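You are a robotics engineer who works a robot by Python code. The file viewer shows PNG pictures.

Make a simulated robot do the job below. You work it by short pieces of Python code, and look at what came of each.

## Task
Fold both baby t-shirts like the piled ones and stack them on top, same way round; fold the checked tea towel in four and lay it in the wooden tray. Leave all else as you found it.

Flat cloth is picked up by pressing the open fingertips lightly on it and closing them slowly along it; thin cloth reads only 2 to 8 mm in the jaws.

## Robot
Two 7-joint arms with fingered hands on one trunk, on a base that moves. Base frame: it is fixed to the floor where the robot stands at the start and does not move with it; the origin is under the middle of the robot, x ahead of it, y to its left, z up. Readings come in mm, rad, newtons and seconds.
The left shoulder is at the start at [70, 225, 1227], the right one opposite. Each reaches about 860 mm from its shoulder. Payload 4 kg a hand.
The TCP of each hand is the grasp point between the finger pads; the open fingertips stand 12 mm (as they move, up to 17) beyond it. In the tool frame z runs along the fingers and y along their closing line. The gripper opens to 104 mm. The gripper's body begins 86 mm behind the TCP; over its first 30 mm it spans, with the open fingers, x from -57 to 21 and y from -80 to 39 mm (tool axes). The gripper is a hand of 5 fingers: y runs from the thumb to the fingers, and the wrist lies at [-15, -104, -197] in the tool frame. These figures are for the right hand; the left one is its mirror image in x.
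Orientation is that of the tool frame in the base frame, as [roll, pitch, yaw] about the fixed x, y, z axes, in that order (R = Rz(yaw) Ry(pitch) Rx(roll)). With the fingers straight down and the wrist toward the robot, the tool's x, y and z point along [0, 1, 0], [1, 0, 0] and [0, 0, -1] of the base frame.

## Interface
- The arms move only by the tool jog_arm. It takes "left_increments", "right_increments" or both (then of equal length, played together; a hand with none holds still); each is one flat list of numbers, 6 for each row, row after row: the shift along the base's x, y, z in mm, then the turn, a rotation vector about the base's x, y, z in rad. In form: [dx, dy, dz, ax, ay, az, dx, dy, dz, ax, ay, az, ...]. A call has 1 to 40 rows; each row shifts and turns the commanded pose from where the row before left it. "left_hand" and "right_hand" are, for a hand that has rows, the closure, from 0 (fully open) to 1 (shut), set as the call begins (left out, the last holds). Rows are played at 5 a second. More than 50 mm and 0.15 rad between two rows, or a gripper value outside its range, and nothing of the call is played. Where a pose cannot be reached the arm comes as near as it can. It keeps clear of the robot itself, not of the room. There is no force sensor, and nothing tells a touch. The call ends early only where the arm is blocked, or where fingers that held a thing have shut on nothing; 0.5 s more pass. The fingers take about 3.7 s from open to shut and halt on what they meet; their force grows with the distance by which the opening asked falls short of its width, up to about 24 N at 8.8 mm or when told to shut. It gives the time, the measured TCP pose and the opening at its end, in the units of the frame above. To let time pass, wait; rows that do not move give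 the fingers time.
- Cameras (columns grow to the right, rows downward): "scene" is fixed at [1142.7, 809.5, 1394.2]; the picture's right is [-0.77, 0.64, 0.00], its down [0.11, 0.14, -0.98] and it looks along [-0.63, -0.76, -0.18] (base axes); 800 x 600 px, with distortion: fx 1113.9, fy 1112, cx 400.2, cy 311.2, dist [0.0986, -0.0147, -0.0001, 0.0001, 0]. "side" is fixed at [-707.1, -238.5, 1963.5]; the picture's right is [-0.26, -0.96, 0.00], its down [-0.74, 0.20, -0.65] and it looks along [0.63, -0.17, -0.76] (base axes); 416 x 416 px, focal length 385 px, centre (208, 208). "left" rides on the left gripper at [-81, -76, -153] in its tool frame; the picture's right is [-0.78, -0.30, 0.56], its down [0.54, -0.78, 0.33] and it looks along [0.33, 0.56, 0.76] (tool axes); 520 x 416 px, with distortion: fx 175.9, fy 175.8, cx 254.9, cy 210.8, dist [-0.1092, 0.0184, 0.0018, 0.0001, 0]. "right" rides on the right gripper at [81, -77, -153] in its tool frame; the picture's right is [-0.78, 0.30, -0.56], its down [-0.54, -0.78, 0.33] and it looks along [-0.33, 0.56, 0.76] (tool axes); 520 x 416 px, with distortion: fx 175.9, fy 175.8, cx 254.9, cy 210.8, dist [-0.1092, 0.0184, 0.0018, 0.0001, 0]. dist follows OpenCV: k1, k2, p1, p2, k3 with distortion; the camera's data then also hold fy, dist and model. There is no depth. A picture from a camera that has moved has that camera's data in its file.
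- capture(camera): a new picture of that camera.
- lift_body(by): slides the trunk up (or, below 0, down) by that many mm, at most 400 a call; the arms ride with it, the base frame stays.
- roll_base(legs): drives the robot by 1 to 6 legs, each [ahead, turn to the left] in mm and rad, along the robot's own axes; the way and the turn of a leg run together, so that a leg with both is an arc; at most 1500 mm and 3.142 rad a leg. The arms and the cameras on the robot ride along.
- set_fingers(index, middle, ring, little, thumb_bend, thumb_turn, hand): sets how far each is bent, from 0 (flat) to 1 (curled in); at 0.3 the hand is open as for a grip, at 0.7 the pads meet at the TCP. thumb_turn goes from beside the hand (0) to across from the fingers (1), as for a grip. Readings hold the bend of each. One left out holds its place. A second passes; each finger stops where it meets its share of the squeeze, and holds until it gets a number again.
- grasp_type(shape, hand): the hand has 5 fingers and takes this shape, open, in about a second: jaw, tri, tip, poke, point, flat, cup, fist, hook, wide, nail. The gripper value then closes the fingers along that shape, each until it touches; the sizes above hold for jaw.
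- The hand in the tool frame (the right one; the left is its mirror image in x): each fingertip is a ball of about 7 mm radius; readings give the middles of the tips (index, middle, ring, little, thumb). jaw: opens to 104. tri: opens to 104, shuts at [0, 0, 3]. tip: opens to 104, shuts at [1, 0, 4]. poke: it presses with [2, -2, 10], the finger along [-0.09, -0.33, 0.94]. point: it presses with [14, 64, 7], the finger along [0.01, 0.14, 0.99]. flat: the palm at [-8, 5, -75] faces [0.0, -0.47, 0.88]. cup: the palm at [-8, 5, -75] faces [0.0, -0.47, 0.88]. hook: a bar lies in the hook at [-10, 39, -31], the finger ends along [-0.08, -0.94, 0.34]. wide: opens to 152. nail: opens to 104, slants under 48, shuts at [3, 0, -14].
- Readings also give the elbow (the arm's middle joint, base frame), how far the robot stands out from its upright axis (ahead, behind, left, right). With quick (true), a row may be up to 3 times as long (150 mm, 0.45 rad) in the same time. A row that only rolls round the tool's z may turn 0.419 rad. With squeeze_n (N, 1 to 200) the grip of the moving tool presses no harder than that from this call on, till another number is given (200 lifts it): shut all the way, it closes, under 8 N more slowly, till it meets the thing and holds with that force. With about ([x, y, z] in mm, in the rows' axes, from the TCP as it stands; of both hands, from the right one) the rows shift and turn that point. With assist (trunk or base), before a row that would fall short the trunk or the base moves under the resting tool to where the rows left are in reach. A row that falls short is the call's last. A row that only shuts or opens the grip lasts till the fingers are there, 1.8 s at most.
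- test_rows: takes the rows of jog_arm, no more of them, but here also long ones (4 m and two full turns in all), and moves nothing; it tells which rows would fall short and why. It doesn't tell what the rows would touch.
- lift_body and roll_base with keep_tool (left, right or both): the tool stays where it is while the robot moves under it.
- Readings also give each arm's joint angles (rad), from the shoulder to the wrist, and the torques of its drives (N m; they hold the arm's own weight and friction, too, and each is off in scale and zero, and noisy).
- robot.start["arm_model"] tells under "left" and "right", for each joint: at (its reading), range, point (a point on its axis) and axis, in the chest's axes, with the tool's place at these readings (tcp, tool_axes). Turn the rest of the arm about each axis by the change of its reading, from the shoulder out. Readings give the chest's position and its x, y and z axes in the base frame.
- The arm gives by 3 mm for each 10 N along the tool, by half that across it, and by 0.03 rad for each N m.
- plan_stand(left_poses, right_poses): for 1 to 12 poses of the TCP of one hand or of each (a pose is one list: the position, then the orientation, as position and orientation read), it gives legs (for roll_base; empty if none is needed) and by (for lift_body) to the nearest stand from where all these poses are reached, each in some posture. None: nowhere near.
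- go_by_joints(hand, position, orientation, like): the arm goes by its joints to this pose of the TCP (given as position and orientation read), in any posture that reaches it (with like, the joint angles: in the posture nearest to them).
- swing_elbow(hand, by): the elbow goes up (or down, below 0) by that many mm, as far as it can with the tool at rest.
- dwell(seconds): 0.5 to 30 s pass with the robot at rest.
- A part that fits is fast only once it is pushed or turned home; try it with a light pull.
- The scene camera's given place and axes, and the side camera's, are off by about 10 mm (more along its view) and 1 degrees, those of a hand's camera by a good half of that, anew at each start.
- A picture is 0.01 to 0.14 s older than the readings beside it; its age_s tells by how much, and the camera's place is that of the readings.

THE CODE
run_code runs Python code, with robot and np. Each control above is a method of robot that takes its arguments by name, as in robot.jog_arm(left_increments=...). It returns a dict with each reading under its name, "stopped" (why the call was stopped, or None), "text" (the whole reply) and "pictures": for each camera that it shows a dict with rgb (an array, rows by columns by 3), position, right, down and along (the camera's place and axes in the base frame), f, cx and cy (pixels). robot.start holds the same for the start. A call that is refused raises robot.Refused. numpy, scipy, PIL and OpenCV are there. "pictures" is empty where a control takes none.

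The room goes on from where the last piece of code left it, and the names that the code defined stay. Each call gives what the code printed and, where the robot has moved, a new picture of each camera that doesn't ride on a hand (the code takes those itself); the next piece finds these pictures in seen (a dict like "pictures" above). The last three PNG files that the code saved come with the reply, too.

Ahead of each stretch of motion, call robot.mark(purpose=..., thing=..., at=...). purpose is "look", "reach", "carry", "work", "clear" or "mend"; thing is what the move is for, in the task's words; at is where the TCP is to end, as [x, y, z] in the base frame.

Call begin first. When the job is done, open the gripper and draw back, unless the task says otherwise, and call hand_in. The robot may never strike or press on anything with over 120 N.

Request:
begin()

```text
The code runs in /workdir/runs/start0.
time: 0.0
left_position: [373.4, -9.9, 1264.6]
left_orientation: [3.142, 0.002, 1.572]
left_opening: 103.5
left_shape: jaw
left_bend: [0.3, 0.3, 0.3, 0.3, 0.3, 0.97]
left_fingertips: [[-5.9, 57.8, 3.2], [11.1, 59.1, 4.3], [27.8, 60.2, -0.2], [42.6, 56.0, -18.5], [0.5, -58.6, 2.1]]
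left_joint angles: [2.204, 0.312, -1.337, 2.007, 1.66, -1.784, 1.703]
left_joint torques: [9.77, 0.9, 6.12, -5.02, -0.75, -0.15, 0.0]
left_elbow: [325.0, 308.0, 1420.0]
right_position: [248.7, -364.7, 1307.1]
right_orientation: [3.138, 0.002, 1.571]
right_opening: 103.7
right_shape: jaw
right_bend: [0.3, 0.3, 0.3, 0.3, 0.3, 0.97]
right_fingertips: [[5.5, 58.3, 2.3], [-11.5, 58.6, 4.3], [-27.3, 58.9, 0.1], [-42.5, 57.5, -19.3], [0.1, -58.7, 1.9]]
right_joint angles: [1.1, 2.126, -0.108, 2.203, 2.201, -1.573, 0.473]
right_joint torques: [-1.91, 4.46, 3.89, -4.94, -0.36, 0.65, -0.04]
right_elbow: [-75.0, -506.0, 1323.0]
trunk travel left (down, up): [-722.0, 218.0]
robot x, y, heading: [0.9, 5.2, 0.002]
stands out: [450.0, 270.0, 370.0, 590.0]
chest position: [0.1, -0.1, 1227.0]
chest axes: [[1.0, 0.0, -0.0001], [0.0, 1.0, 0.0001], [0.0001, -0.0001, 1.0]]
at 0 s; pictures: scene, side
```

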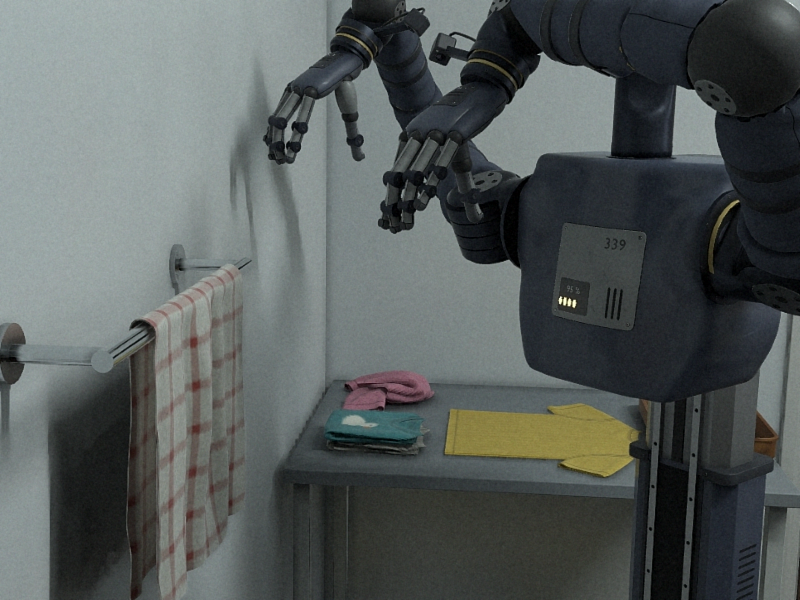

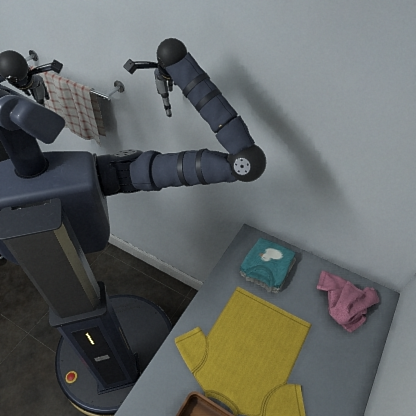

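```python
from PIL import Image
import cv2, json
print(robot.start.keys())
for k,v in robot.start.items():
    if k not in('pictures','text'): print(k, v)
P={}
for c in ['scene','side','left','right']:
    r=robot.capture(camera=c)
    p=r['pictures'][c]; P[c]=p
    print(c,{k:v for k,v in p.items() if k!='rgb'})
def save(p,name,s=2,crop=None):
    a=p['rgb'] if isinstance(p,dict) else p
    a=np.asarray(a)
    if crop: a=a[crop[1]:crop[3],crop[0]:crop[2]]
    Image.fromarray(cv2.resize(a,None,fx=s,fy=s,interpolation=cv2.INTER_CUBIC)).save(name)
save(P['side'],'side.png',3)
save(P['left'],'left.png',2)
save(P['right'],'right.png',2)
```

```text
dict_keys(['stopped', 'text', 'time', 'left_position', 'left_orientation', 'left_opening', 'left_shape', 'left_bend', 'left_fingertips', 'left_joint angles', 'left_joint torques', 'left_elbow', 'right_position', 'right_orientation', 'right_opening', 'right_shape', 'right_bend', 'right_fingertips', 'right_joint angles', 'right_joint torques', 'right_elbow', 'trunk travel left (down, up)', 'robot x, y, heading', 'stands out', 'chest position', 'chest axes', 'pictures', 'arm_model'])
stopped None
time 0.0
left_position [373.4, -9.9, 1264.6]
left_orientation [3.142, 0.002, 1.572]
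left_opening 103.5
left_shape jaw
left_bend [0.3, 0.3, 0.3, 0.3, 0.3, 0.97]
left_fingertips [[-5.9, 57.8, 3.2], [11.1, 59.1, 4.3], [27.8, 60.2, -0.2], [42.6, 56.0, -18.5], [0.5, -58.6, 2.1]]
left_joint angles [2.204, 0.312, -1.337, 2.007, 1.66, -1.784, 1.703]
left_joint torques [9.77, 0.9, 6.12, -5.02, -0.75, -0.15, 0.0]
left_elbow [325.0, 308.0, 1420.0]
right_position [248.7, -364.7, 1307.1]
right_orientation [3.138, 0.002, 1.571]
right_opening 103.7
right_shape jaw
right_bend [0.3, 0.3, 0.3, 0.3, 0.3, 0.97]
right_fingertips [[5.5, 58.3, 2.3], [-11.5, 58.6, 4.3], [-27.3, 58.9, 0.1], [-42.5, 57.5, -19.3], [0.1, -58.7, 1.9]]
right_joint angles [1.1, 2.126, -0.108, 2.203, 2.201, -1.573, 0.473]
right_joint torques [-1.91, 4.46, 3.89, -4.94, -0.36, 0.65, -0.04]
right_elbow [-75.0, -506.0, 1323.0]
trunk travel left (down, up) [-722.0, 218.0]
robot x, y, heading [0.9, 5.2, 0.002]
stands out [450.0, 270.0, 370.0, 590.0]
chest position [0.1, -0.1, 1227.0]
chest axes [[1.0, 0.0, -0.0001], [0.0, 1.0, 0.0001], [0.0001, -0.0001, 1.0]]
arm_model {'left': {'at': [2.20435, 0.31241, -1.33727, 2.00626, 1.65894, -1.78355, 1.70414], 'range': [[-1.15192, 2.96706], [-0.40143, 2.56563], [-2.56563, 2.56563], [0.03491, 2.51327], [-2.86234, 2.86234], [-2.00713, 2.00713], [-3.00197, 3.00197]], 'point': [[69.9, 155.2, 0.1], [69.9, 225.2, 0.0], [145.8, 255.6, 55.8], [325.0, 308.1, 193.2], [317.0, 209.8, 215.7], [268.7, 5.5, 235.1], [301.8, 5.5, 191.1]], 'axis': [[0.0, -1.0, 0.0001], [-0.5921, 0.0001, 0.8058], [-0.7668, -0.3075, -0.5634], [0.6334, -0.2203, -0.7418], [0.2292, 0.969, -0.092], [-0.792, 0.1307, -0.5963], [-0.6015, 0.0002, 0.7989]], 'slides': [False, False, False, False, False, False, False], 'tcp': [373.1, -9.6, 37.8], 'tool_axes': [[-0.0016, 1.0, -0.0015], [1.0, 0.0016, -0.0004], [-0.0004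, -0.0015, -1.0]]}, 'right': {'at': [1.10043, 2.12668, -0.10769, 2.20348, 2.20156, -1.57341, 0.47264], 'range': [[-1.15192, 2.96706], [-0.40143, 2.56563], [-2.56563, 2.56563], [0.03491, 2.51327], [-2.86234, 2.86234], [-2.00713, 2.00713], [-3.00197, 3.00197]], 'point': [[69.9, -154.8, 0.1], [69.9, -224.8, 0.1], [23.3, -308.9, 23.8], [-74.7, -506.3, 96.0], [-5.9, -475.3, 163.4], [143.2, -379.1, 277.2], [176.5, -379.1, 233.4]], 'axis': [[0.0, -1.0, 0.0001], [-0.4532, -0.0001, -0.8914], [-0.4704, -0.8494, 0.2392], [-0.7041, 0.5247, 0.4785], [0.7071, 0.4566, 0.5399], [0.3629, -0.8897, 0.2771], [0.605, -0.0012, -0.7962]], 'slides': [False, False, False, False, False, False, False], 'tcp': [248.4, -364.4, 80.3], 'tool_axes': [[-0.0005, 1.0, -0.0019], [1.0, 0.0005, 0.0041], [0.0041, -0.0019, -1.0]]}}
scene {'position': array([1142.7,  809.5, 1394.2]), 'right': array([-0.7684,  0.6399,  0.    ]), 'down': array([ 0.113 ,  0.1356, -0.9843]), 'along': array([-0.6299, -0.7564, -0.1765]), 'f': 1113.9, 'cx': 400.2, 'cy': 311.2, 'fy': 1112.0, 'dist': array([ 0.0986, -0.0147, -0.0001,  0.0001,  0.    ]), 'model': 'radial', 'age_s': 0.04}
side {'position': array([-707.1, -238.5, 1963.5]), 'right': array([-0.2624, -0.965 ,  0.    ]), 'down': array([-0.7351,  0.1999, -0.6478]), 'along': array([ 0.6251, -0.17  , -0.7618]), 'f': 384.8, 'cx': 208.0, 'cy': 208.0, 'age_s': 0.032}
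left {'position': array([ 296.4,  -91.9, 1417.4]), 'right': array([-0.2945, -0.7774, -0.5559]), 'down': array([-0.7791,  0.5322, -0.3314]), 'along': array([ 0.5534,  0.3355, -0.7623]), 'f': 175.9, 'cx': 254.9, 'cy': 210.8, 'fy': 175.8, 'dist': array([-1.092e-01,  1.840e-02,  1.800e-03,  1.000e-04,  0.000e+00]), 'model': 'radial', 'age_s': 0.048}
right {'position': array([ 172.1, -282.9, 1459.6]), 'right': array([ 0.2961, -0.7751,  0.5583]), 'down': array([-0.7747, -0.5368, -0.3342]), 'along': array([ 0.5588, -0.3335, -0.7594]), 'f': 175.9, 'cx': 254.9, 'cy': 210.8, 'fy': 175.8, 'dist': array([-1.092e-01,  1.840e-02,  1.800e-03,  1.000e-04,  0.000e+00]), 'model': 'radial', 'age_s': 0.056}
at 0 s; pictures: side.png, left.png, right.png
```

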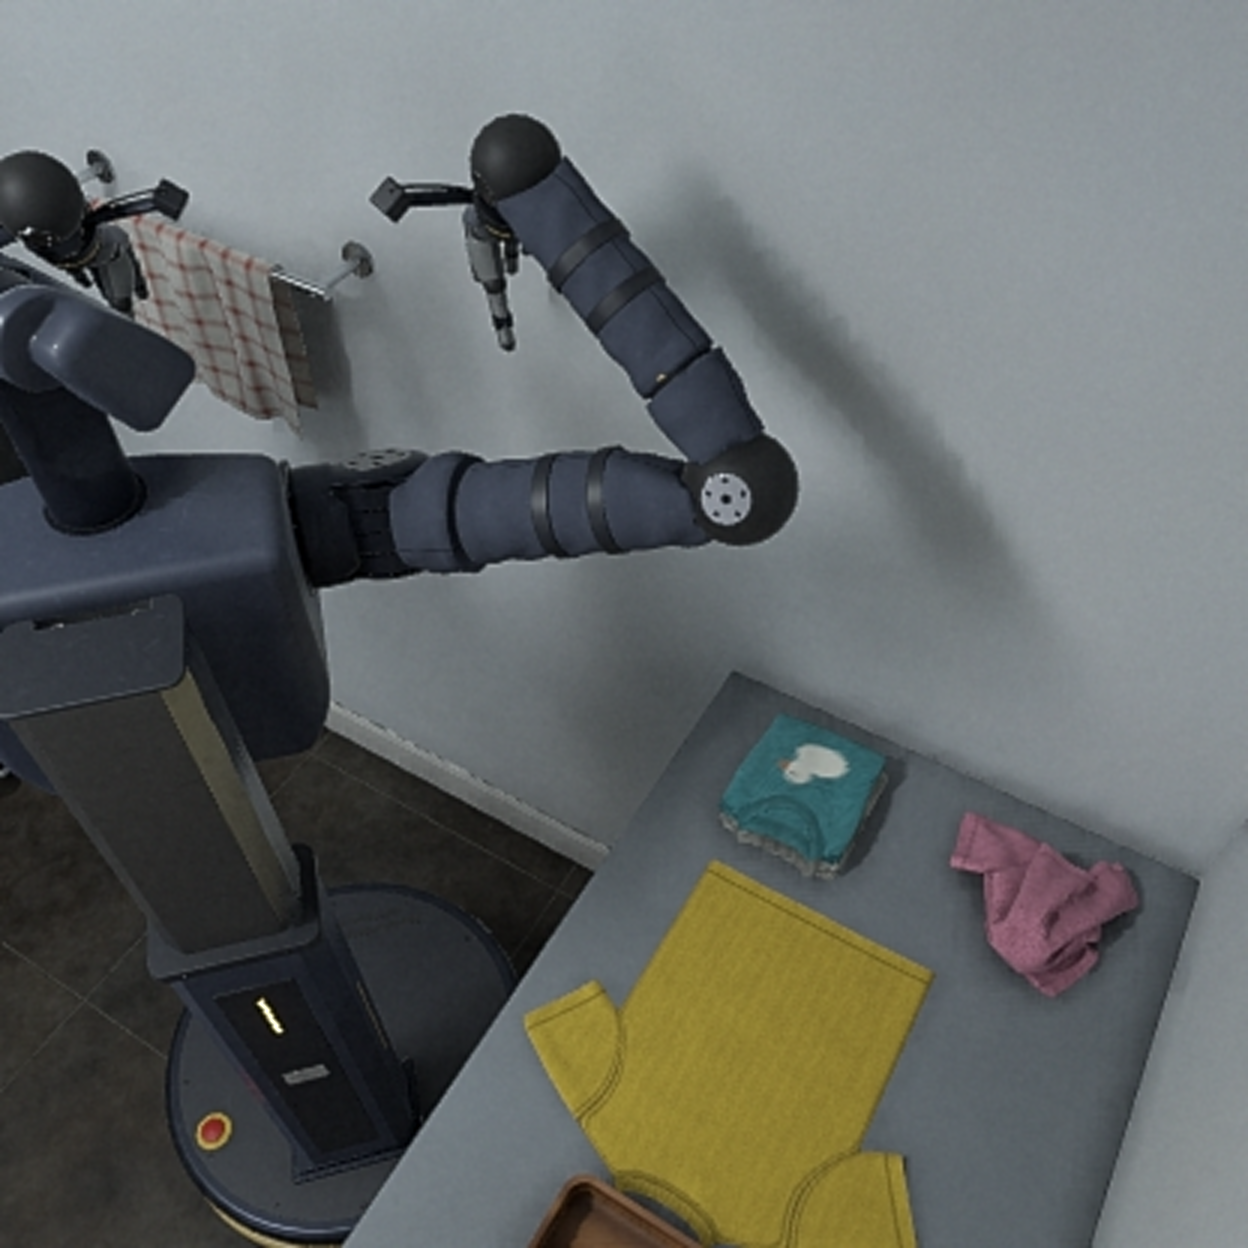

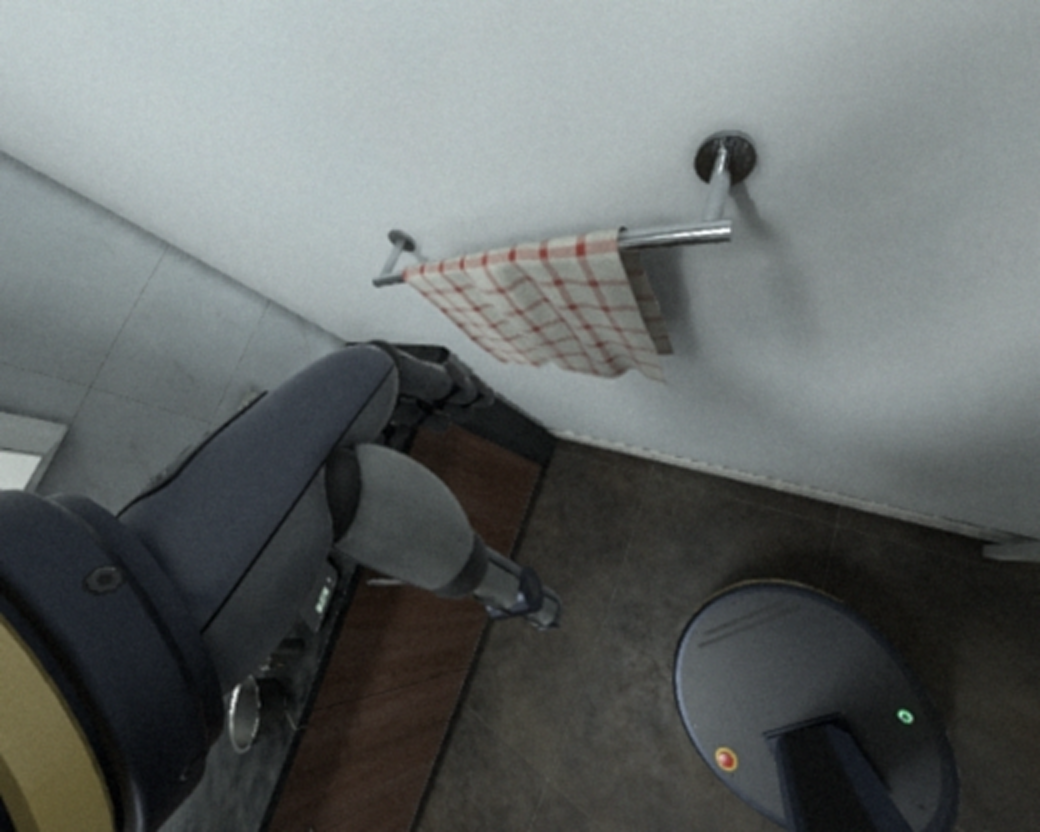

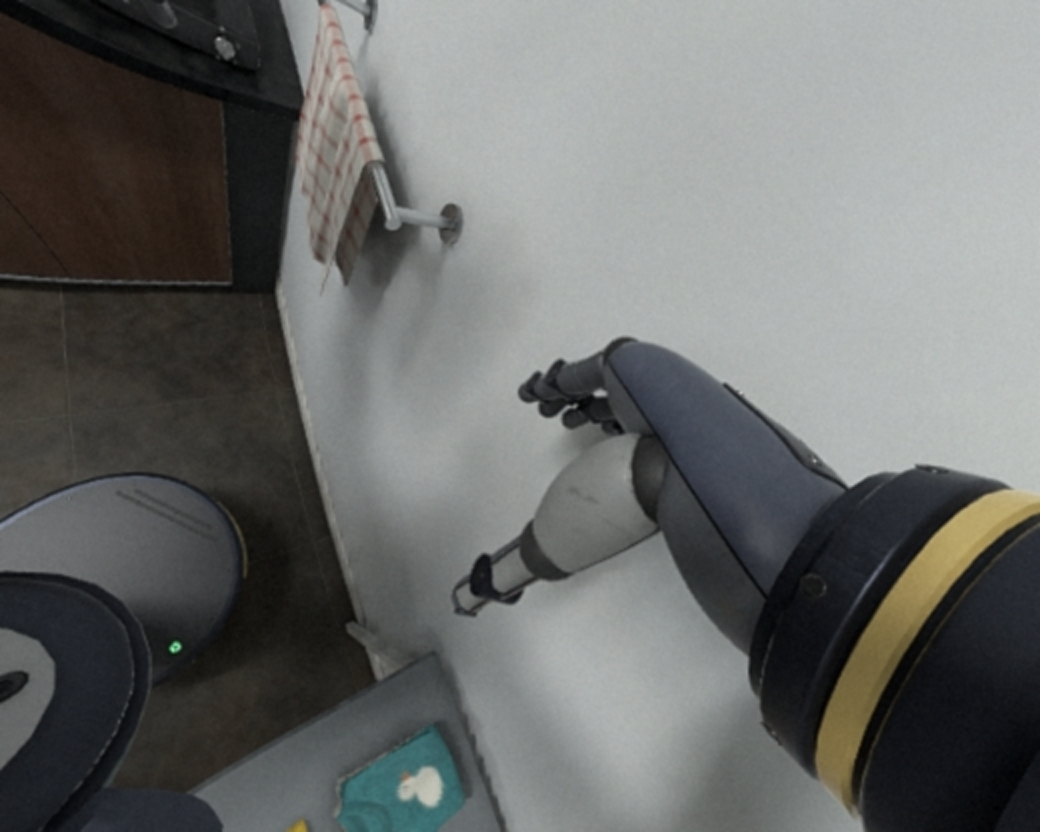

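```python
def K_of(p):
    return np.array([[p['f'],0,p['cx']],[0,p.get('fy',p['f']),p['cy']],[0,0,1.]])
def D_of(p): return np.array(p['dist'],float) if p.get('dist') is not None else np.zeros(5)
def Rc(p):
    R=np.array([p['right'],p['down'],p['along']],float)
    return R
def ray(p,u,v):
    crit=(cv2.TERM_CRITERIA_COUNT|cv2.TERM_CRITERIA_EPS,100,1e-9)
    x=cv2.undistortPointsIter(np.array([[[u,v]]],float),K_of(p),D_of(p),None,None,crit)[0,0]
    d=Rc(p).T@np.array([x[0],x[1],1.]); return np.array(p['position'],float),d/np.linalg.norm(d)
def proj(p,X):
    X=np.atleast_2d(np.array(X,float))
    c=(X-np.array(p['position']))@Rc(p).T
    return cv2.projectPoints(c,np.zeros(3),np.zeros(3),K_of(p),D_of(p))[0][:,0]
def onz(p,u,v,z):
    o,d=ray(p,u,v); return o+d*(z-o[2])/d[2]
def tri(*obs):
    A=np.zeros((3,3));b=np.zeros(3);R=[]
    for p,u,v in obs:
        o,d=ray(p,u,v);M=np.eye(3)-np.outer(d,d);A+=M;b+=M@o;R.append((o,M))
    X=np.linalg.solve(A,b)
    return X.round(1),[round(float(np.linalg.norm(M@(X-o))),1) for o,M in R]
np.set_printoptions(suppress=True,precision=3,linewidth=160)
sc,si,L0,R0=P['scene'],P['side'],P['left'],P['right']
print('table front corner',tri((sc,281,470),(si,733/3,671/3),(R0,437/2,652/2)))
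print('table back corner',tri((sc,330,381),(si,1198/3,880/3)))
print('yellow hem near',tri((sc,445,454),(si,714/3,861/3)))
print('yellow hem far',tri((sc,450,409),(si,934/3,973/3)))
print('rail end R',tri((sc,249,260),(si,328/3,295/3),(L0,731/2,231/2),(R0,394/2,224/2)))
print('rail end L',tri((sc,102,361),(L0,375/2,283/2)))
print('rail flange R',tri((sc,177,266),(si,358/3,260/3),(L0,726/2,157/2),(R0,451/2,224/2)))
print('rail flange L',tri((sc,8,353),(si,99/3,165/3),(L0,402/2,241/2)))
save(sc,'scene1.png',3,(260,340,800,540))
save(sc,'scene2.png',3,(0,230,300,600))
save(si,'side1.png',6,(160,215,416,416))
```

```text
table front corner (array([ 157.9, -621.6,  801.2]), [39.8, 20.3, 21.9])
table back corner (array([ -252.1, -1052.9,   801.8]), [38.3, 38.3])
yellow hem near (array([ -99.1, -524.5,  807.6]), [27.8, 27.8])
yellow hem far (array([-284.2, -709.5,  813.1]), [32.5, 32.5])
rail end R (array([ 480.7, -209.6, 1215. ]), [28.9, 10.0, 9.8, 13.0])
rail end L (array([ 819.5,  124.3, 1217.3]), [15.0, 15.0])
rail flange R (array([ 548.4, -251. , 1210.8]), [26.3, 9.1, 7.1, 15.3])
rail flange L (array([ 853.4,   51.3, 1213.3]), [17.1, 9.5, 14.0])
at 0 s; pictures: scene1.png, scene2.png, side1.png
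```

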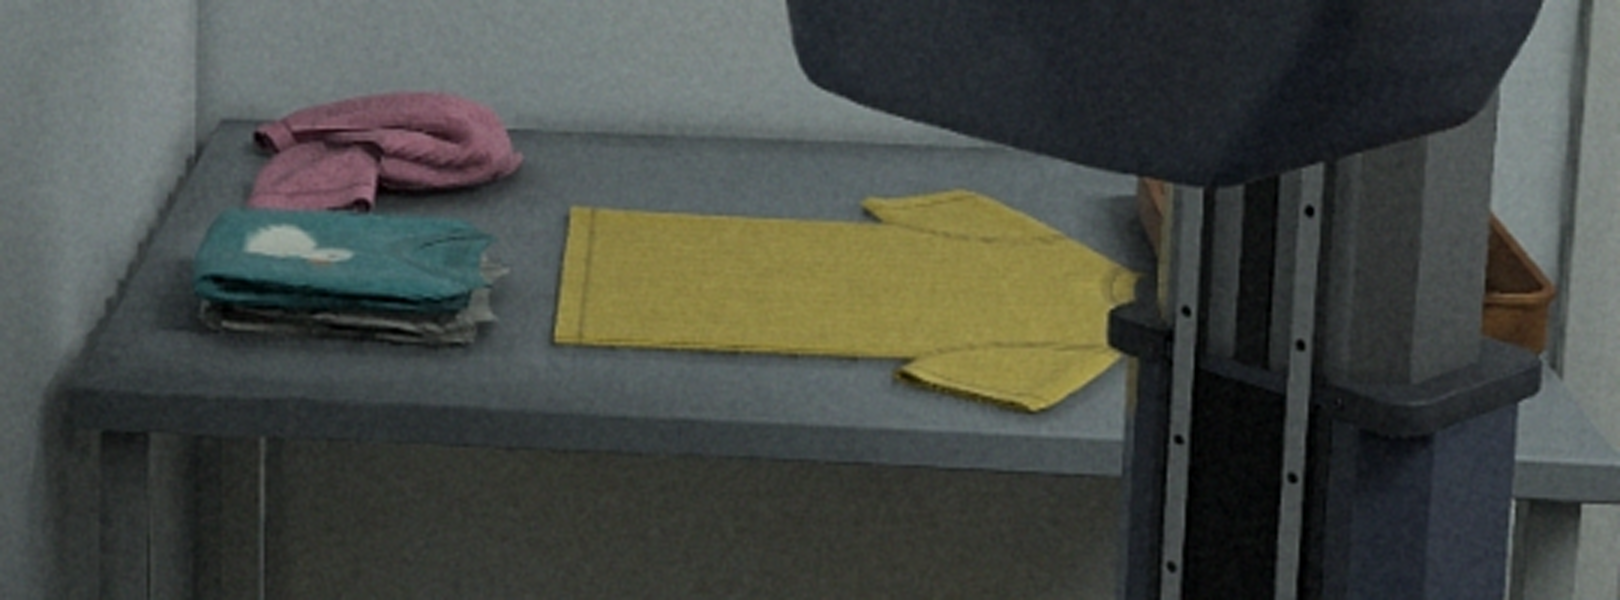

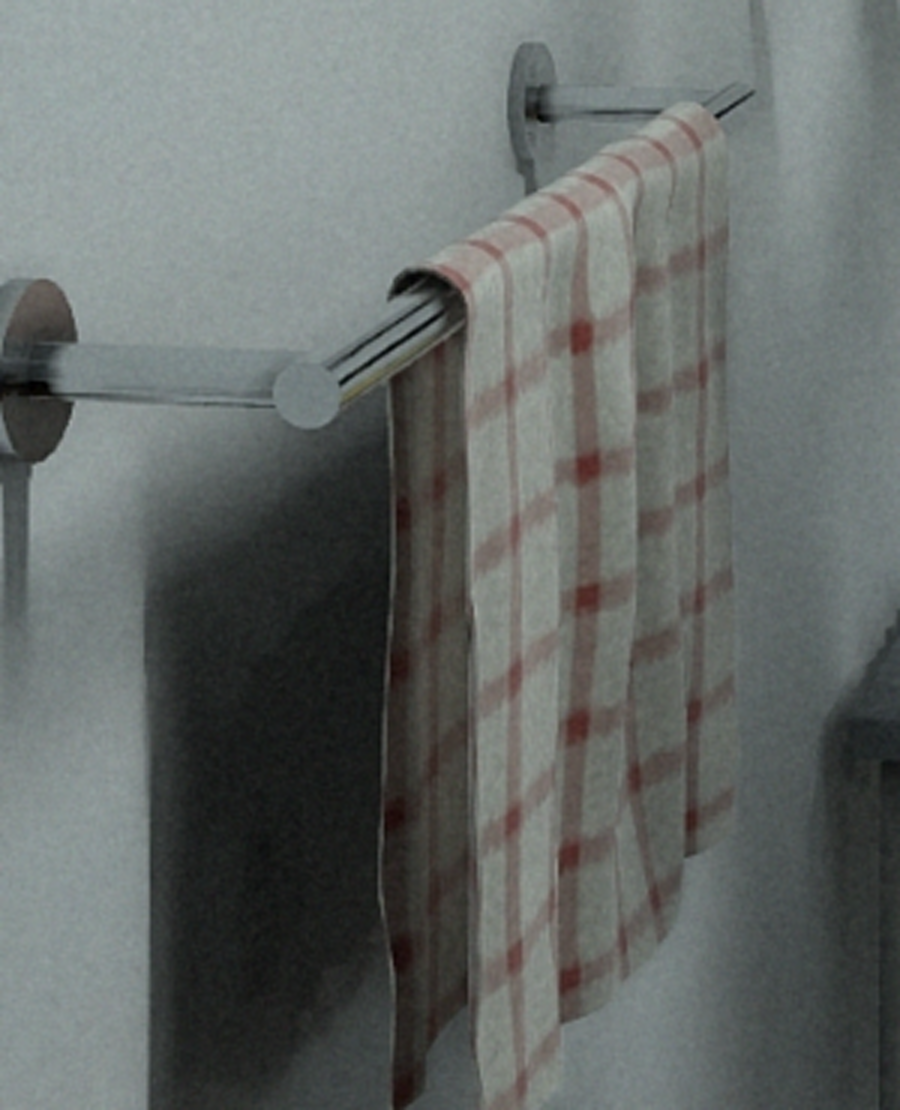

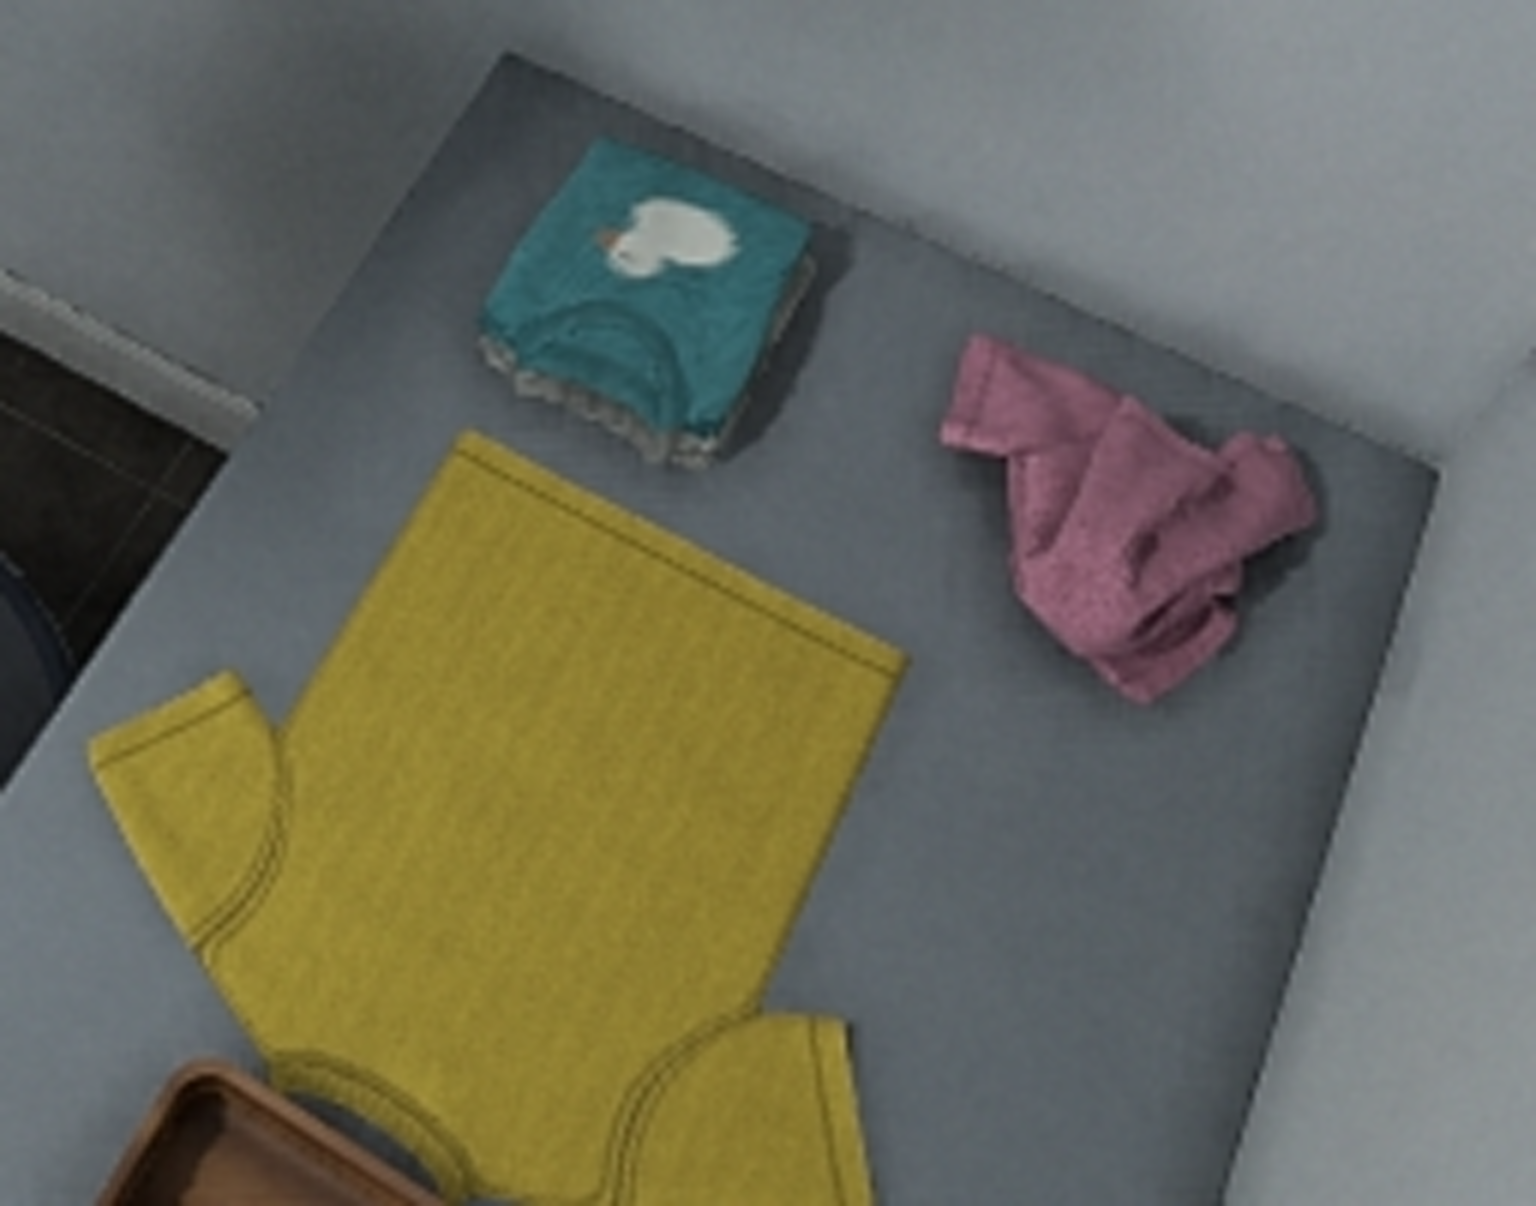

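```python
from scipy.spatial.transform import Rotation as Rot
def Rof(o): return Rot.from_euler('xyz',o).as_matrix()
def tips(r,h):
    return np.array(r[h+'_position'])+np.array(r[h+'_fingertips'])@Rof(r[h+'_orientation']).T
S0=robot.start
def overlay(p,pts,s,crop,name=None):
    a=np.asarray(p['rgb'])[crop[1]:crop[3],crop[0]:crop[2]]
    a=cv2.resize(a,None,fx=s,fy=s,interpolation=cv2.INTER_CUBIC)
    a=np.clip((a/255.)**0.7*255,0,255).astype(np.uint8)
    if len(pts):
      for q in proj(p,pts):
        cv2.circle(a,(int((q[0]+.5-crop[0])*s),int((q[1]+.5-crop[1])*s)),4,(255,0,0),-1)
    if name: Image.fromarray(a).save(name)
    return a
pts=np.vstack([tips(S0,'left'),tips(S0,'right'),S0['left_elbow'],S0['right_elbow']])
am=S0['arm_model']
for h in('left','right'):
    pts=np.vstack([pts,np.array(am[h]['point'])[[1,5]]+[0,0,1227]])
print(pts); print(proj(sc,pts)); print(proj(si,pts))
overlay(sc,pts,5,(250,50,520,250),'o1.png');overlay(si,pts,5,(0,20,290,220),'o2.png')
a=overlay(L0,tips(S0,'left'),4,(150,150,330,340));b=overlay(R0,tips(S0,'right'),4,(190,150,370,340))
Image.fromarray(np.hstack([a,b])).save('o3.png')
print(proj(L0,tips(S0,'left')),proj(R0,tips(S0,'right')))
```

```text
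[[ 431.206  -15.737 1261.388]
 [ 432.485    1.262 1260.254]
 [ 433.567   17.973 1264.72 ]
 [ 429.356   32.804 1282.992]
 [ 314.799   -9.475 1262.523]
 [ 307.007 -359.192 1304.998]
 [ 307.317 -376.196 1303.034]
 [ 307.606 -391.988 1307.266]
 [ 306.139 -407.149 1326.691]
 [ 190.007 -364.616 1304.989]
 [ 325.     308.    1420.   ]
 [ -75.    -506.    1323.   ]
 [  69.9    225.2   1227.   ]
 [ 268.7      5.5   1462.1  ]
 [  69.9   -224.8   1227.1  ]
 [ 143.2   -379.1   1504.2  ]]
[[419.158 248.694]
 [429.581 251.581]
 [440.26  248.697]
 [454.148 230.651]
 [507.6   239.469]
 [317.491 182.22 ]
 [309.608 183.114]
 [302.331 179.241]
 [296.328 163.688]
 [385.91  178.619]
 [791.105  75.334]
 [459.266 156.776]
 [844.148 275.88 ]
 [553.962  42.886]
 [522.072 238.571]
 [405.726  27.666]]
[[  44.453  100.57 ]
 [  38.951  101.478]
 [  32.914  100.873]
 [  25.793   97.266]
 [  41.994  122.708]
 [ 158.195   93.827]
 [ 163.804   93.497]
 [ 168.819   91.435]
 [ 173.407   85.224]
 [ 167.634  116.372]
 [-109.858   89.58 ]
 [ 246.24   165.226]
 [ -50.943  207.454]
 [   9.009   68.839]
 [ 128.007  174.325]
 [ 170.834   56.843]]
[[245.128 200.548]
 [235.39  207.419]
 [223.588 212.497]
 [205.771 216.684]
 [273.124 299.582]] [[265.181 201.232]
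 [274.323 208.977]
 [285.404 214.265]
 [304.495 216.662]
 [235.371 301.074]]
at 0 s; pictures: o1.png, o2.png, o3.png
```

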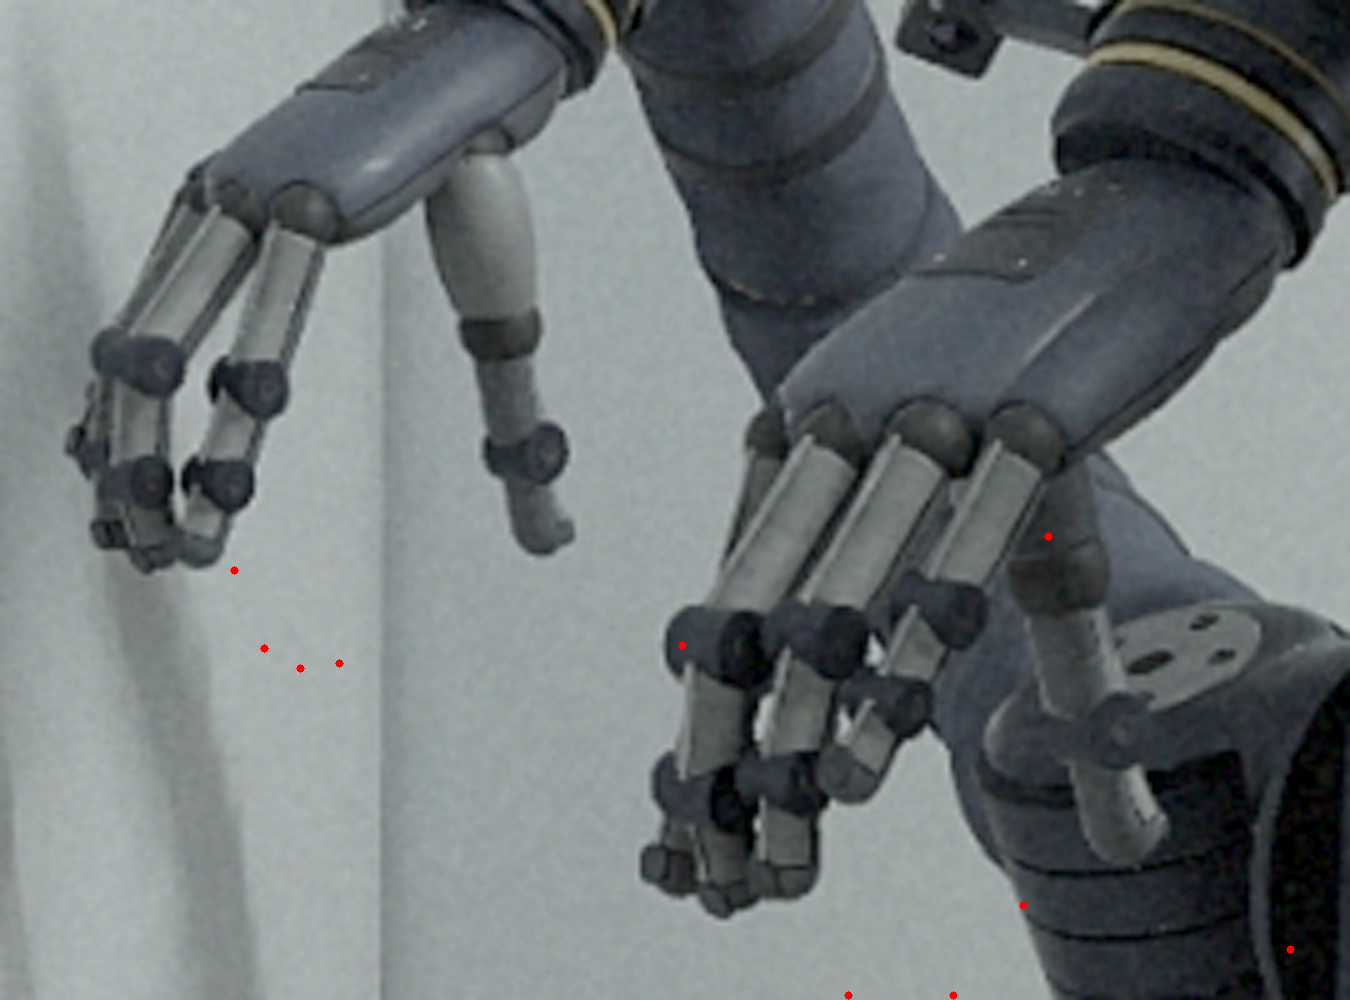

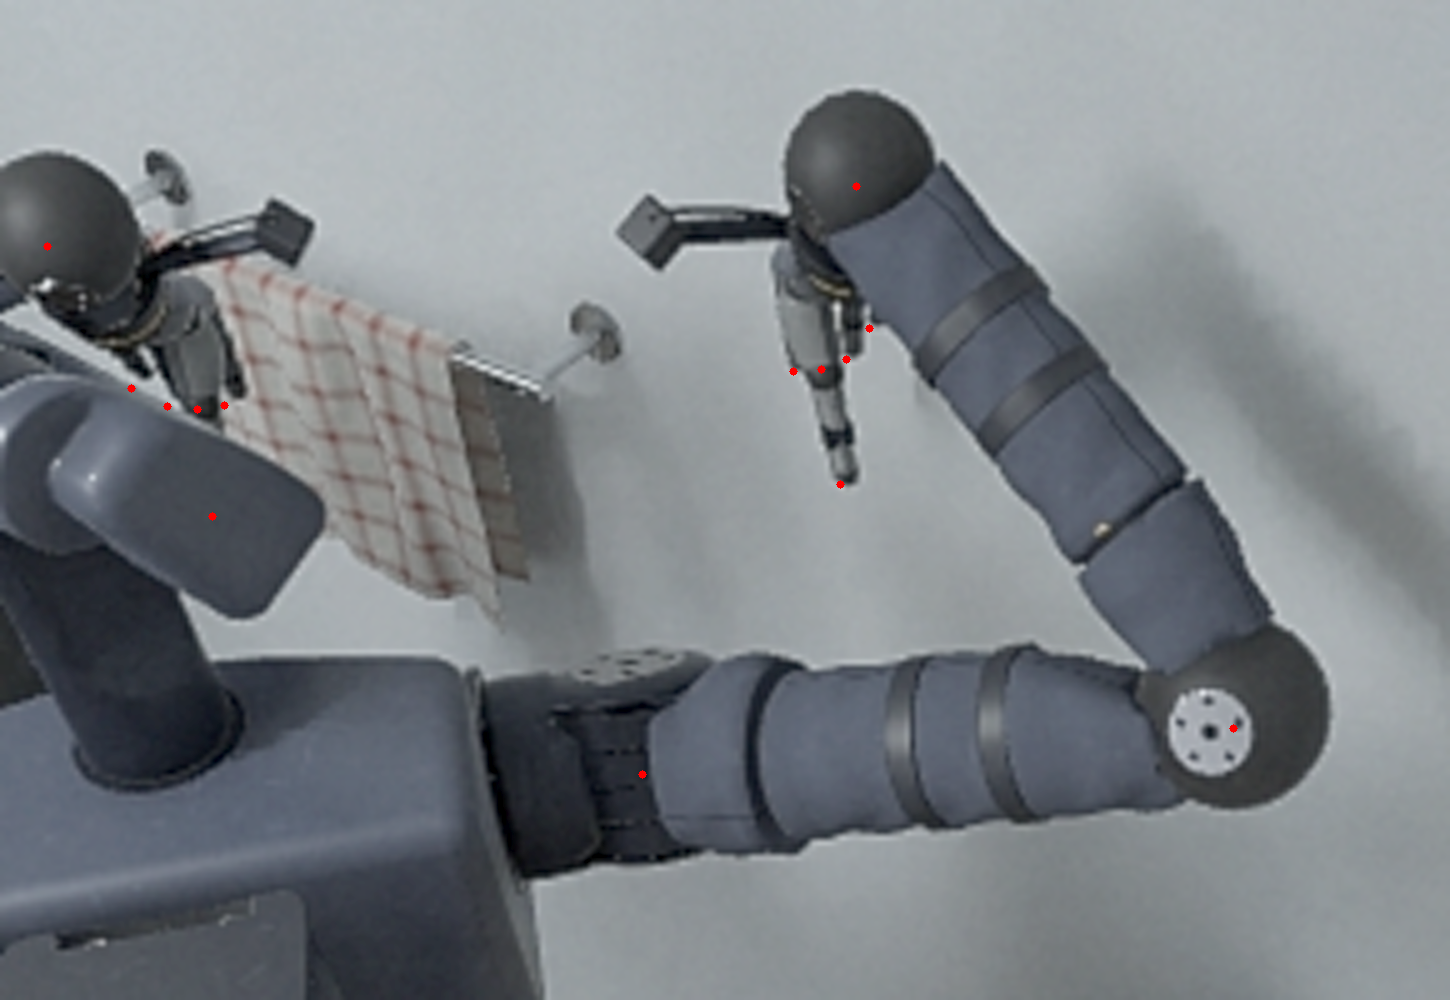

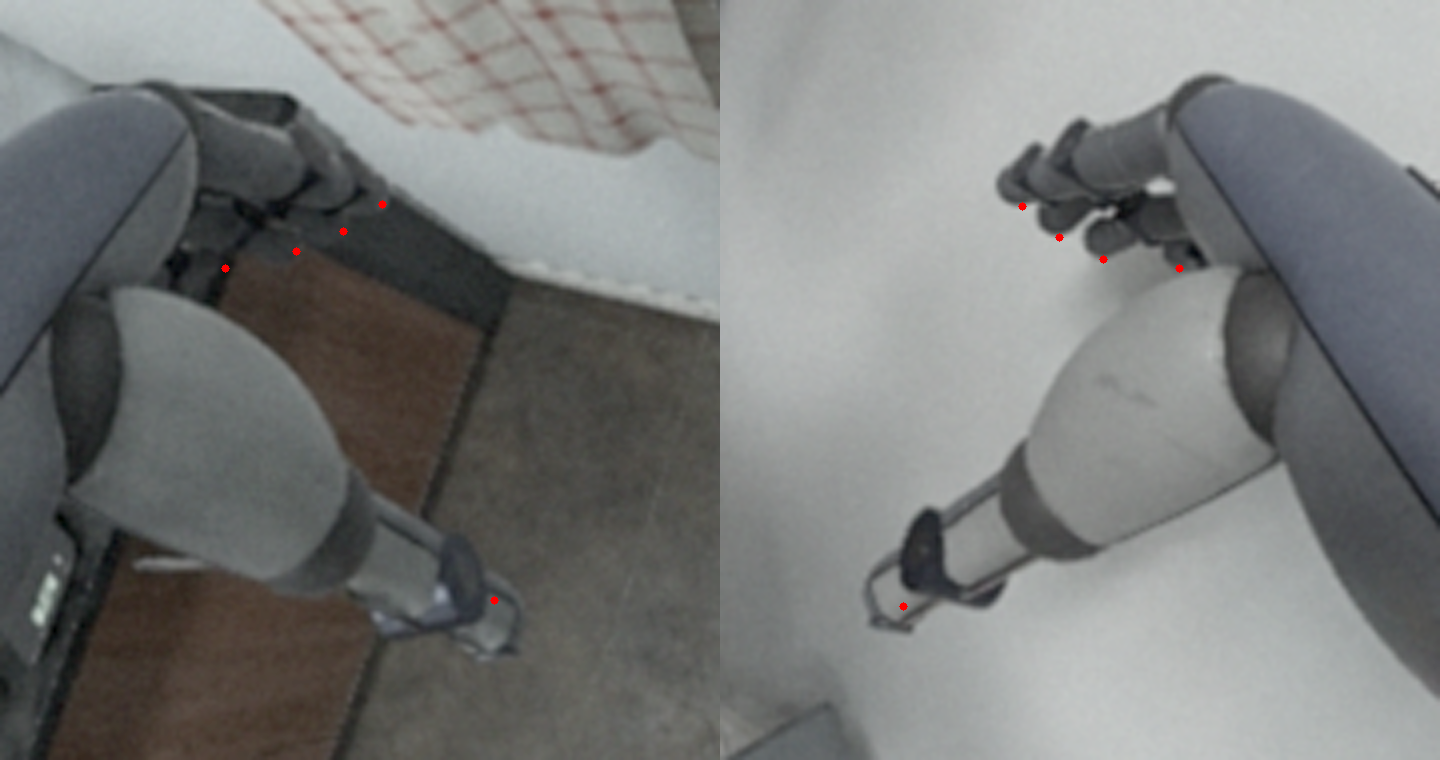

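```python
from scipy.optimize import least_squares
CAL={c:np.zeros(6) for c in('scene','side','left','right')}
def cal(p,c,x=None):
    x=CAL[c] if x is None else x
    q=dict(p);R=Rc(p);U,_,Vt=np.linalg.svd(R);R=U@Vt
    q['position']=np.array(p['position'])+R.T@x[:3]
    R2=Rot.from_rotvec(x[3:]).as_matrix()@R
    q['right'],q['down'],q['along']=R2
    q['cam']=c
    return q
KN=[] # (cam,pic,X,uv,sigma)
tl,tr=tips(S0,'left'),tips(S0,'right')
for X,uv in [(tr[4],(357.5,155.5)),(tr[0],(289.5,158.5)),(tr[1],(279.9,159.5)),(tr[2],(271.9,155.5)),(tl[4],(475.5,215.5)),(tl[0],(383.1,223.1)),(tl[1],(394.5,226.5)),(tl[2],(406.9,223.5)),(tl[3],(419.1,203.9))]:
    KN.append(('scene',sc,X,uv,1.5))
for X,uv in [(tr[4],(168.7,114.1)),(S0['right_elbow'],(247.5,162.3)),(pts[15],(171.3,52.1)),(pts[13],(11.1,66.1))]:
    KN.append(('side',si,np.array(X),uv,1.0))
for X,uv in [(tl[4],(271.3,304)),(tl[0],(241.3,198.3)),(tl[1],(230.8,205)),(tl[2],(219,210.3))]: KN.append(('left',L0,X,uv,1.5))
for X,uv in [(tr[4],(232.5,299)),(tr[0],(263.5,196)),(tr[1],(274.5,203)),(tr[2],(286,208.8))]: KN.append(('right',R0,X,uv,1.5))
def s1(x,y): return ('scene',sc,260+x/3-.5,340+y/3-.5)
def s2(x,y): return ('scene',sc,x/3-.5,230+y/3-.5)
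def d1(x,y): return ('side',si,160+x/6-.5,215+y/6-.5)
def d2(x,y): return ('side',si,x/5-.5,20+y/5-.5)
def l0(x,y): return ('left',L0,x/2-.5,y/2-.5)
def r0(x,y): return ('right',R0,x/2-.5,y/2-.5)
UN={'tFL':[s1(63,390),d1(509,52),r0(437,652)],
 'tBL':[s1(222,120),d1(1440,470)],
 'yhemN':[s1(555,343),d1(465,431),r0(303,821)],
 'yhemF':[s1(571,207),d1(911,657)],
 'yslN_in':[s1(895,375),d1(233,671)],
 'yslN_out':[s1(1037,410),d1(88,743)],
 'yslF_in':[s1(863,203),d1(848,1019)],
 'railR':[s2(745,88),d2(548,396),l0(731,231),r0(394,224)],
 'railL':[s2(306,395),l0(375,283)],
 'flR':[s2(535,104),d2(598,334),l0(726,157),r0(451,224)],
 'flL':[s2(28,370),d2(169,178),l0(402,241)],
}
TABLEPTS=['tFL','tBL','yhemN','yhemF','yslN_in','yslN_out','yslF_in']
def BA():
    names=list(UN); cams=list(CAL)
    x0=np.concatenate([CAL[c] for c in cams]+[tri(*[(cal(p,c),u,v) for c,p,u,v in UN[n]])[0] for n in names]+[[800.]])
    def f(x):
        C={c:x[6*i:6*i+6] for i,c in enumerate(cams)};r=[]
        for c in cams:
            s=(10,10,15,.018,.018,.018) if c in('scene','side') else (4,4,5,.01,.01,.01)
            r+=list(C[c]/np.array(s))
        for c,p,X,uv,s in KN: r+=list((proj(cal(p,c,C[c]),X)[0]-uv)/s)
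        for i,n in enumerate(names):
            X=x[24+3*i:27+3*i]
            for c,p,u,v in UN[n]: r+=list((proj(cal(p,c,C[c]),X)[0]-(u,v))/(1.0 if c=='scene' else .7))
            if n in TABLEPTS: r.append((X[2]-x[-1]-(3 if n[0]=='y' else 0))/1.5)
        return np.array(r)
    s=least_squares(f,x0,loss='soft_l1',x_scale='jac')
    for i,c in enumerate(cams): CAL[c]=s.x[6*i:6*i+6]
    return {n:s.x[24+3*i:27+3*i] for i,n in enumerate(names)},s.x[-1],s
PT,ZT,s=BA()
print(CAL,ZT,s.cost);print(np.round(s.fun,1))
for n in PT: print(n,PT[n])
d=PT['tBL']-PT['tFL'];print(np.degrees(np.arctan2(d[1],d[0])),np.linalg.norm(d));d=PT['railL']-PT['railR'];print(np.degrees(np.arctan2(d[1],d[0])),np.linalg.norm(d))
```

```text
{'scene': array([15.397,  8.06 , -7.426,  0.016, -0.017,  0.006]), 'side': array([ 5.276,  8.26 ,  0.803, -0.002,  0.007,  0.006]), 'left': array([ 3.472,  1.704,  7.739,  0.001, -0.003, -0.009]), 'right': array([ 0.837,  5.91 ,  5.963, -0.   , -0.001,  0.001])} 783.013730586877 21.683591007569422
[ 1.5  0.8 -0.5  0.9 -0.9  0.3  0.5  0.8  0.1 -0.1  0.4  0.3  0.9  0.4  1.5  0.1 -0.3 -0.9  0.2  1.5  1.2 -0.  -0.1  0.1 -0.4 -0.2 -1.1 -0.4  0.1 -0.5  0.6
 -0.4 -0.8 -0.1  1.6  0.2  0.7 -0.1 -0.6 -0.1  0.4  1.   0.3 -0.1 -0.5  0.5  0.9  1.9 -0.  -0.6 -0.7 -1.4 -0.1  0.3  0.3  0.7  0.1  0.7  0.6 -0.6  0.8  0.1
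 -0.3  0.9 -0.4  0.7  0.6  0.6 -0.1 -1.   1.   0.3  0.   0.1 -0.   0.  -0.1 -0.1  0.  -0.6  0.4 -0.  -0.4 -0.4 -0.3  0.1  0.8  0.3 -0.1  0.5  0.   0.1  0.1
 -0.   0.1 -0.3 -0.4 -0.4  0.2 -0.3 -0.2  0.1 -0.1  0.2  0.1 -0.1  2.4 -0.6 -1.4  0.9 -0.7 -1.6 -0.7  0.   0.  -0.  -0.1 -0.3 -1.4  0.1  0.2 -0.3  1.   0.4
  0.6 -0.1 -0.1 -0.1  0.7 -0.1 -0.2]
tFL [ 149.096 -612.494  783.021]
tBL [ -272.007 -1025.014   782.89 ]
yhemN [-110.945 -501.979  785.538]
yhemF [-299.639 -689.638  786.707]
yslN_in [-215.581 -339.757  786.144]
yslN_out [-234.275 -256.905  785.628]
yslF_in [-459.606 -583.066  786.199]
railR [ 471.792 -202.147 1204.985]
railL [ 800.881  121.544 1203.318]
flR [ 534.28  -244.304 1203.836]
flL [ 838.764   56.434 1203.005]
-135.58990431477255 589.492505823808
44.52622275130638 461.60413644377786
at 0 s; pictures: none, as the robot has not moved
```

```python
TH=np.radians(-135.5)
RW=Rot.from_euler('z',TH).as_matrix()   # work -> base
def W(X): return np.array(X,float)@RW
def B(X): return np.array(X,float)@RW.T
def top(p,z=None,xr=(250,1000),yr=(-600,650),s=1.0,name=None,grid=50,marks=None,gam=0.8):
    z=ZT if z is None else z
    xs=np.arange(xr[1],xr[0],-1/s);ys=np.arange(yr[1],yr[0],-1/s)
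    Y,X=np.meshgrid(ys,xs);Q=B(np.stack([X.ravel(),Y.ravel(),np.full(X.size,z)],1))
    c=(Q-np.array(p['position']))@Rc(p).T
    x=c[:,0]/c[:,2];y=c[:,1]/c[:,2];r2=x*x+y*y;k=D_of(p)
    g=1+k[0]*r2+k[1]*r2*r2
    xd=x*g+2*k[2]*x*y+k[3]*(r2+2*x*x);yd=y*g+k[2]*(r2+2*y*y)+2*k[3]*x*y
    u=p['f']*xd+p['cx'];v=p.get('fy',p['f'])*yd+p['cy']
    bad=(c[:,2]<1)|(r2>(7 if p['f']<200 else 1.5));u[bad]=-10
    a=cv2.remap(np.asarray(p['rgb']),u.reshape(X.shape).astype(np.float32),v.reshape(X.shape).astype(np.float32),cv2.INTER_CUBIC)
    a=np.clip((a/255.)**gam*255,0,255).astype(np.uint8)
    if grid:
        o=a.copy()
        for gx in range(int(np.ceil(xr[0]/grid))*grid,xr[1],grid):
            r=int((xr[1]-gx)*s);cv2.line(o,(0,r),(a.shape[1],r),(255,255,255),1)
        for gy in range(int(np.ceil(yr[0]/grid))*grid,yr[1],grid):
            cc=int((yr[1]-gy)*s);cv2.line(o,(cc,0),(cc,a.shape[0]),(255,255,255),1)
        a=cv2.addWeighted(a,.8,o,.2,0)
        for gx in range(int(np.ceil(xr[0]/grid))*grid,xr[1],grid): cv2.putText(a,str(gx),(2,int((xr[1]-gx)*s)-2),0,.42,(255,255,0),1)
        for gy in range(int(np.ceil(yr[0]/grid))*grid,yr[1],grid): cv2.putText(a,str(gy),(int((yr[1]-gy)*s)+2,12),0,.42,(255,255,0),1)
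    for m in (marks if marks is not None else []): cv2.circle(a,(int((yr[1]-m[1])*s),int((xr[1]-m[0])*s)),4,(255,0,0),-1)
    if name: Image.fromarray(a).save(name)
    return a
for n in PT: print(n,W(PT[n]))
top(cal(si,'side'),ZT+3,yr=(-250,650),s=1.5,name='t1.png');top(cal(sc,'scene'),ZT+3,yr=(-700,650),s=1.2,name='t2.png')
top(cal(R0,'right'),ZT+30,xr=(300,600),yr=(200,600),s=3,name='t3.png')
```

```text
tFL [322.96  541.364 783.021]
tBL [912.451 540.439 782.89 ]
yhemN [430.973 280.274 785.538]
yhemF [697.091 281.865 786.707]
yslN_in [391.901  91.229 786.144]
yslN_out [347.163  19.032 785.628]
yslF_in [736.49   93.73  786.199]
railR [-194.819  474.865 1204.985]
railL [-656.42   474.654 1203.318]
flR [-209.84   548.732 1203.836]
flL [-637.804  547.646 1203.005]
at 0 s; pictures: t1.png, t2.png, t3.png
```

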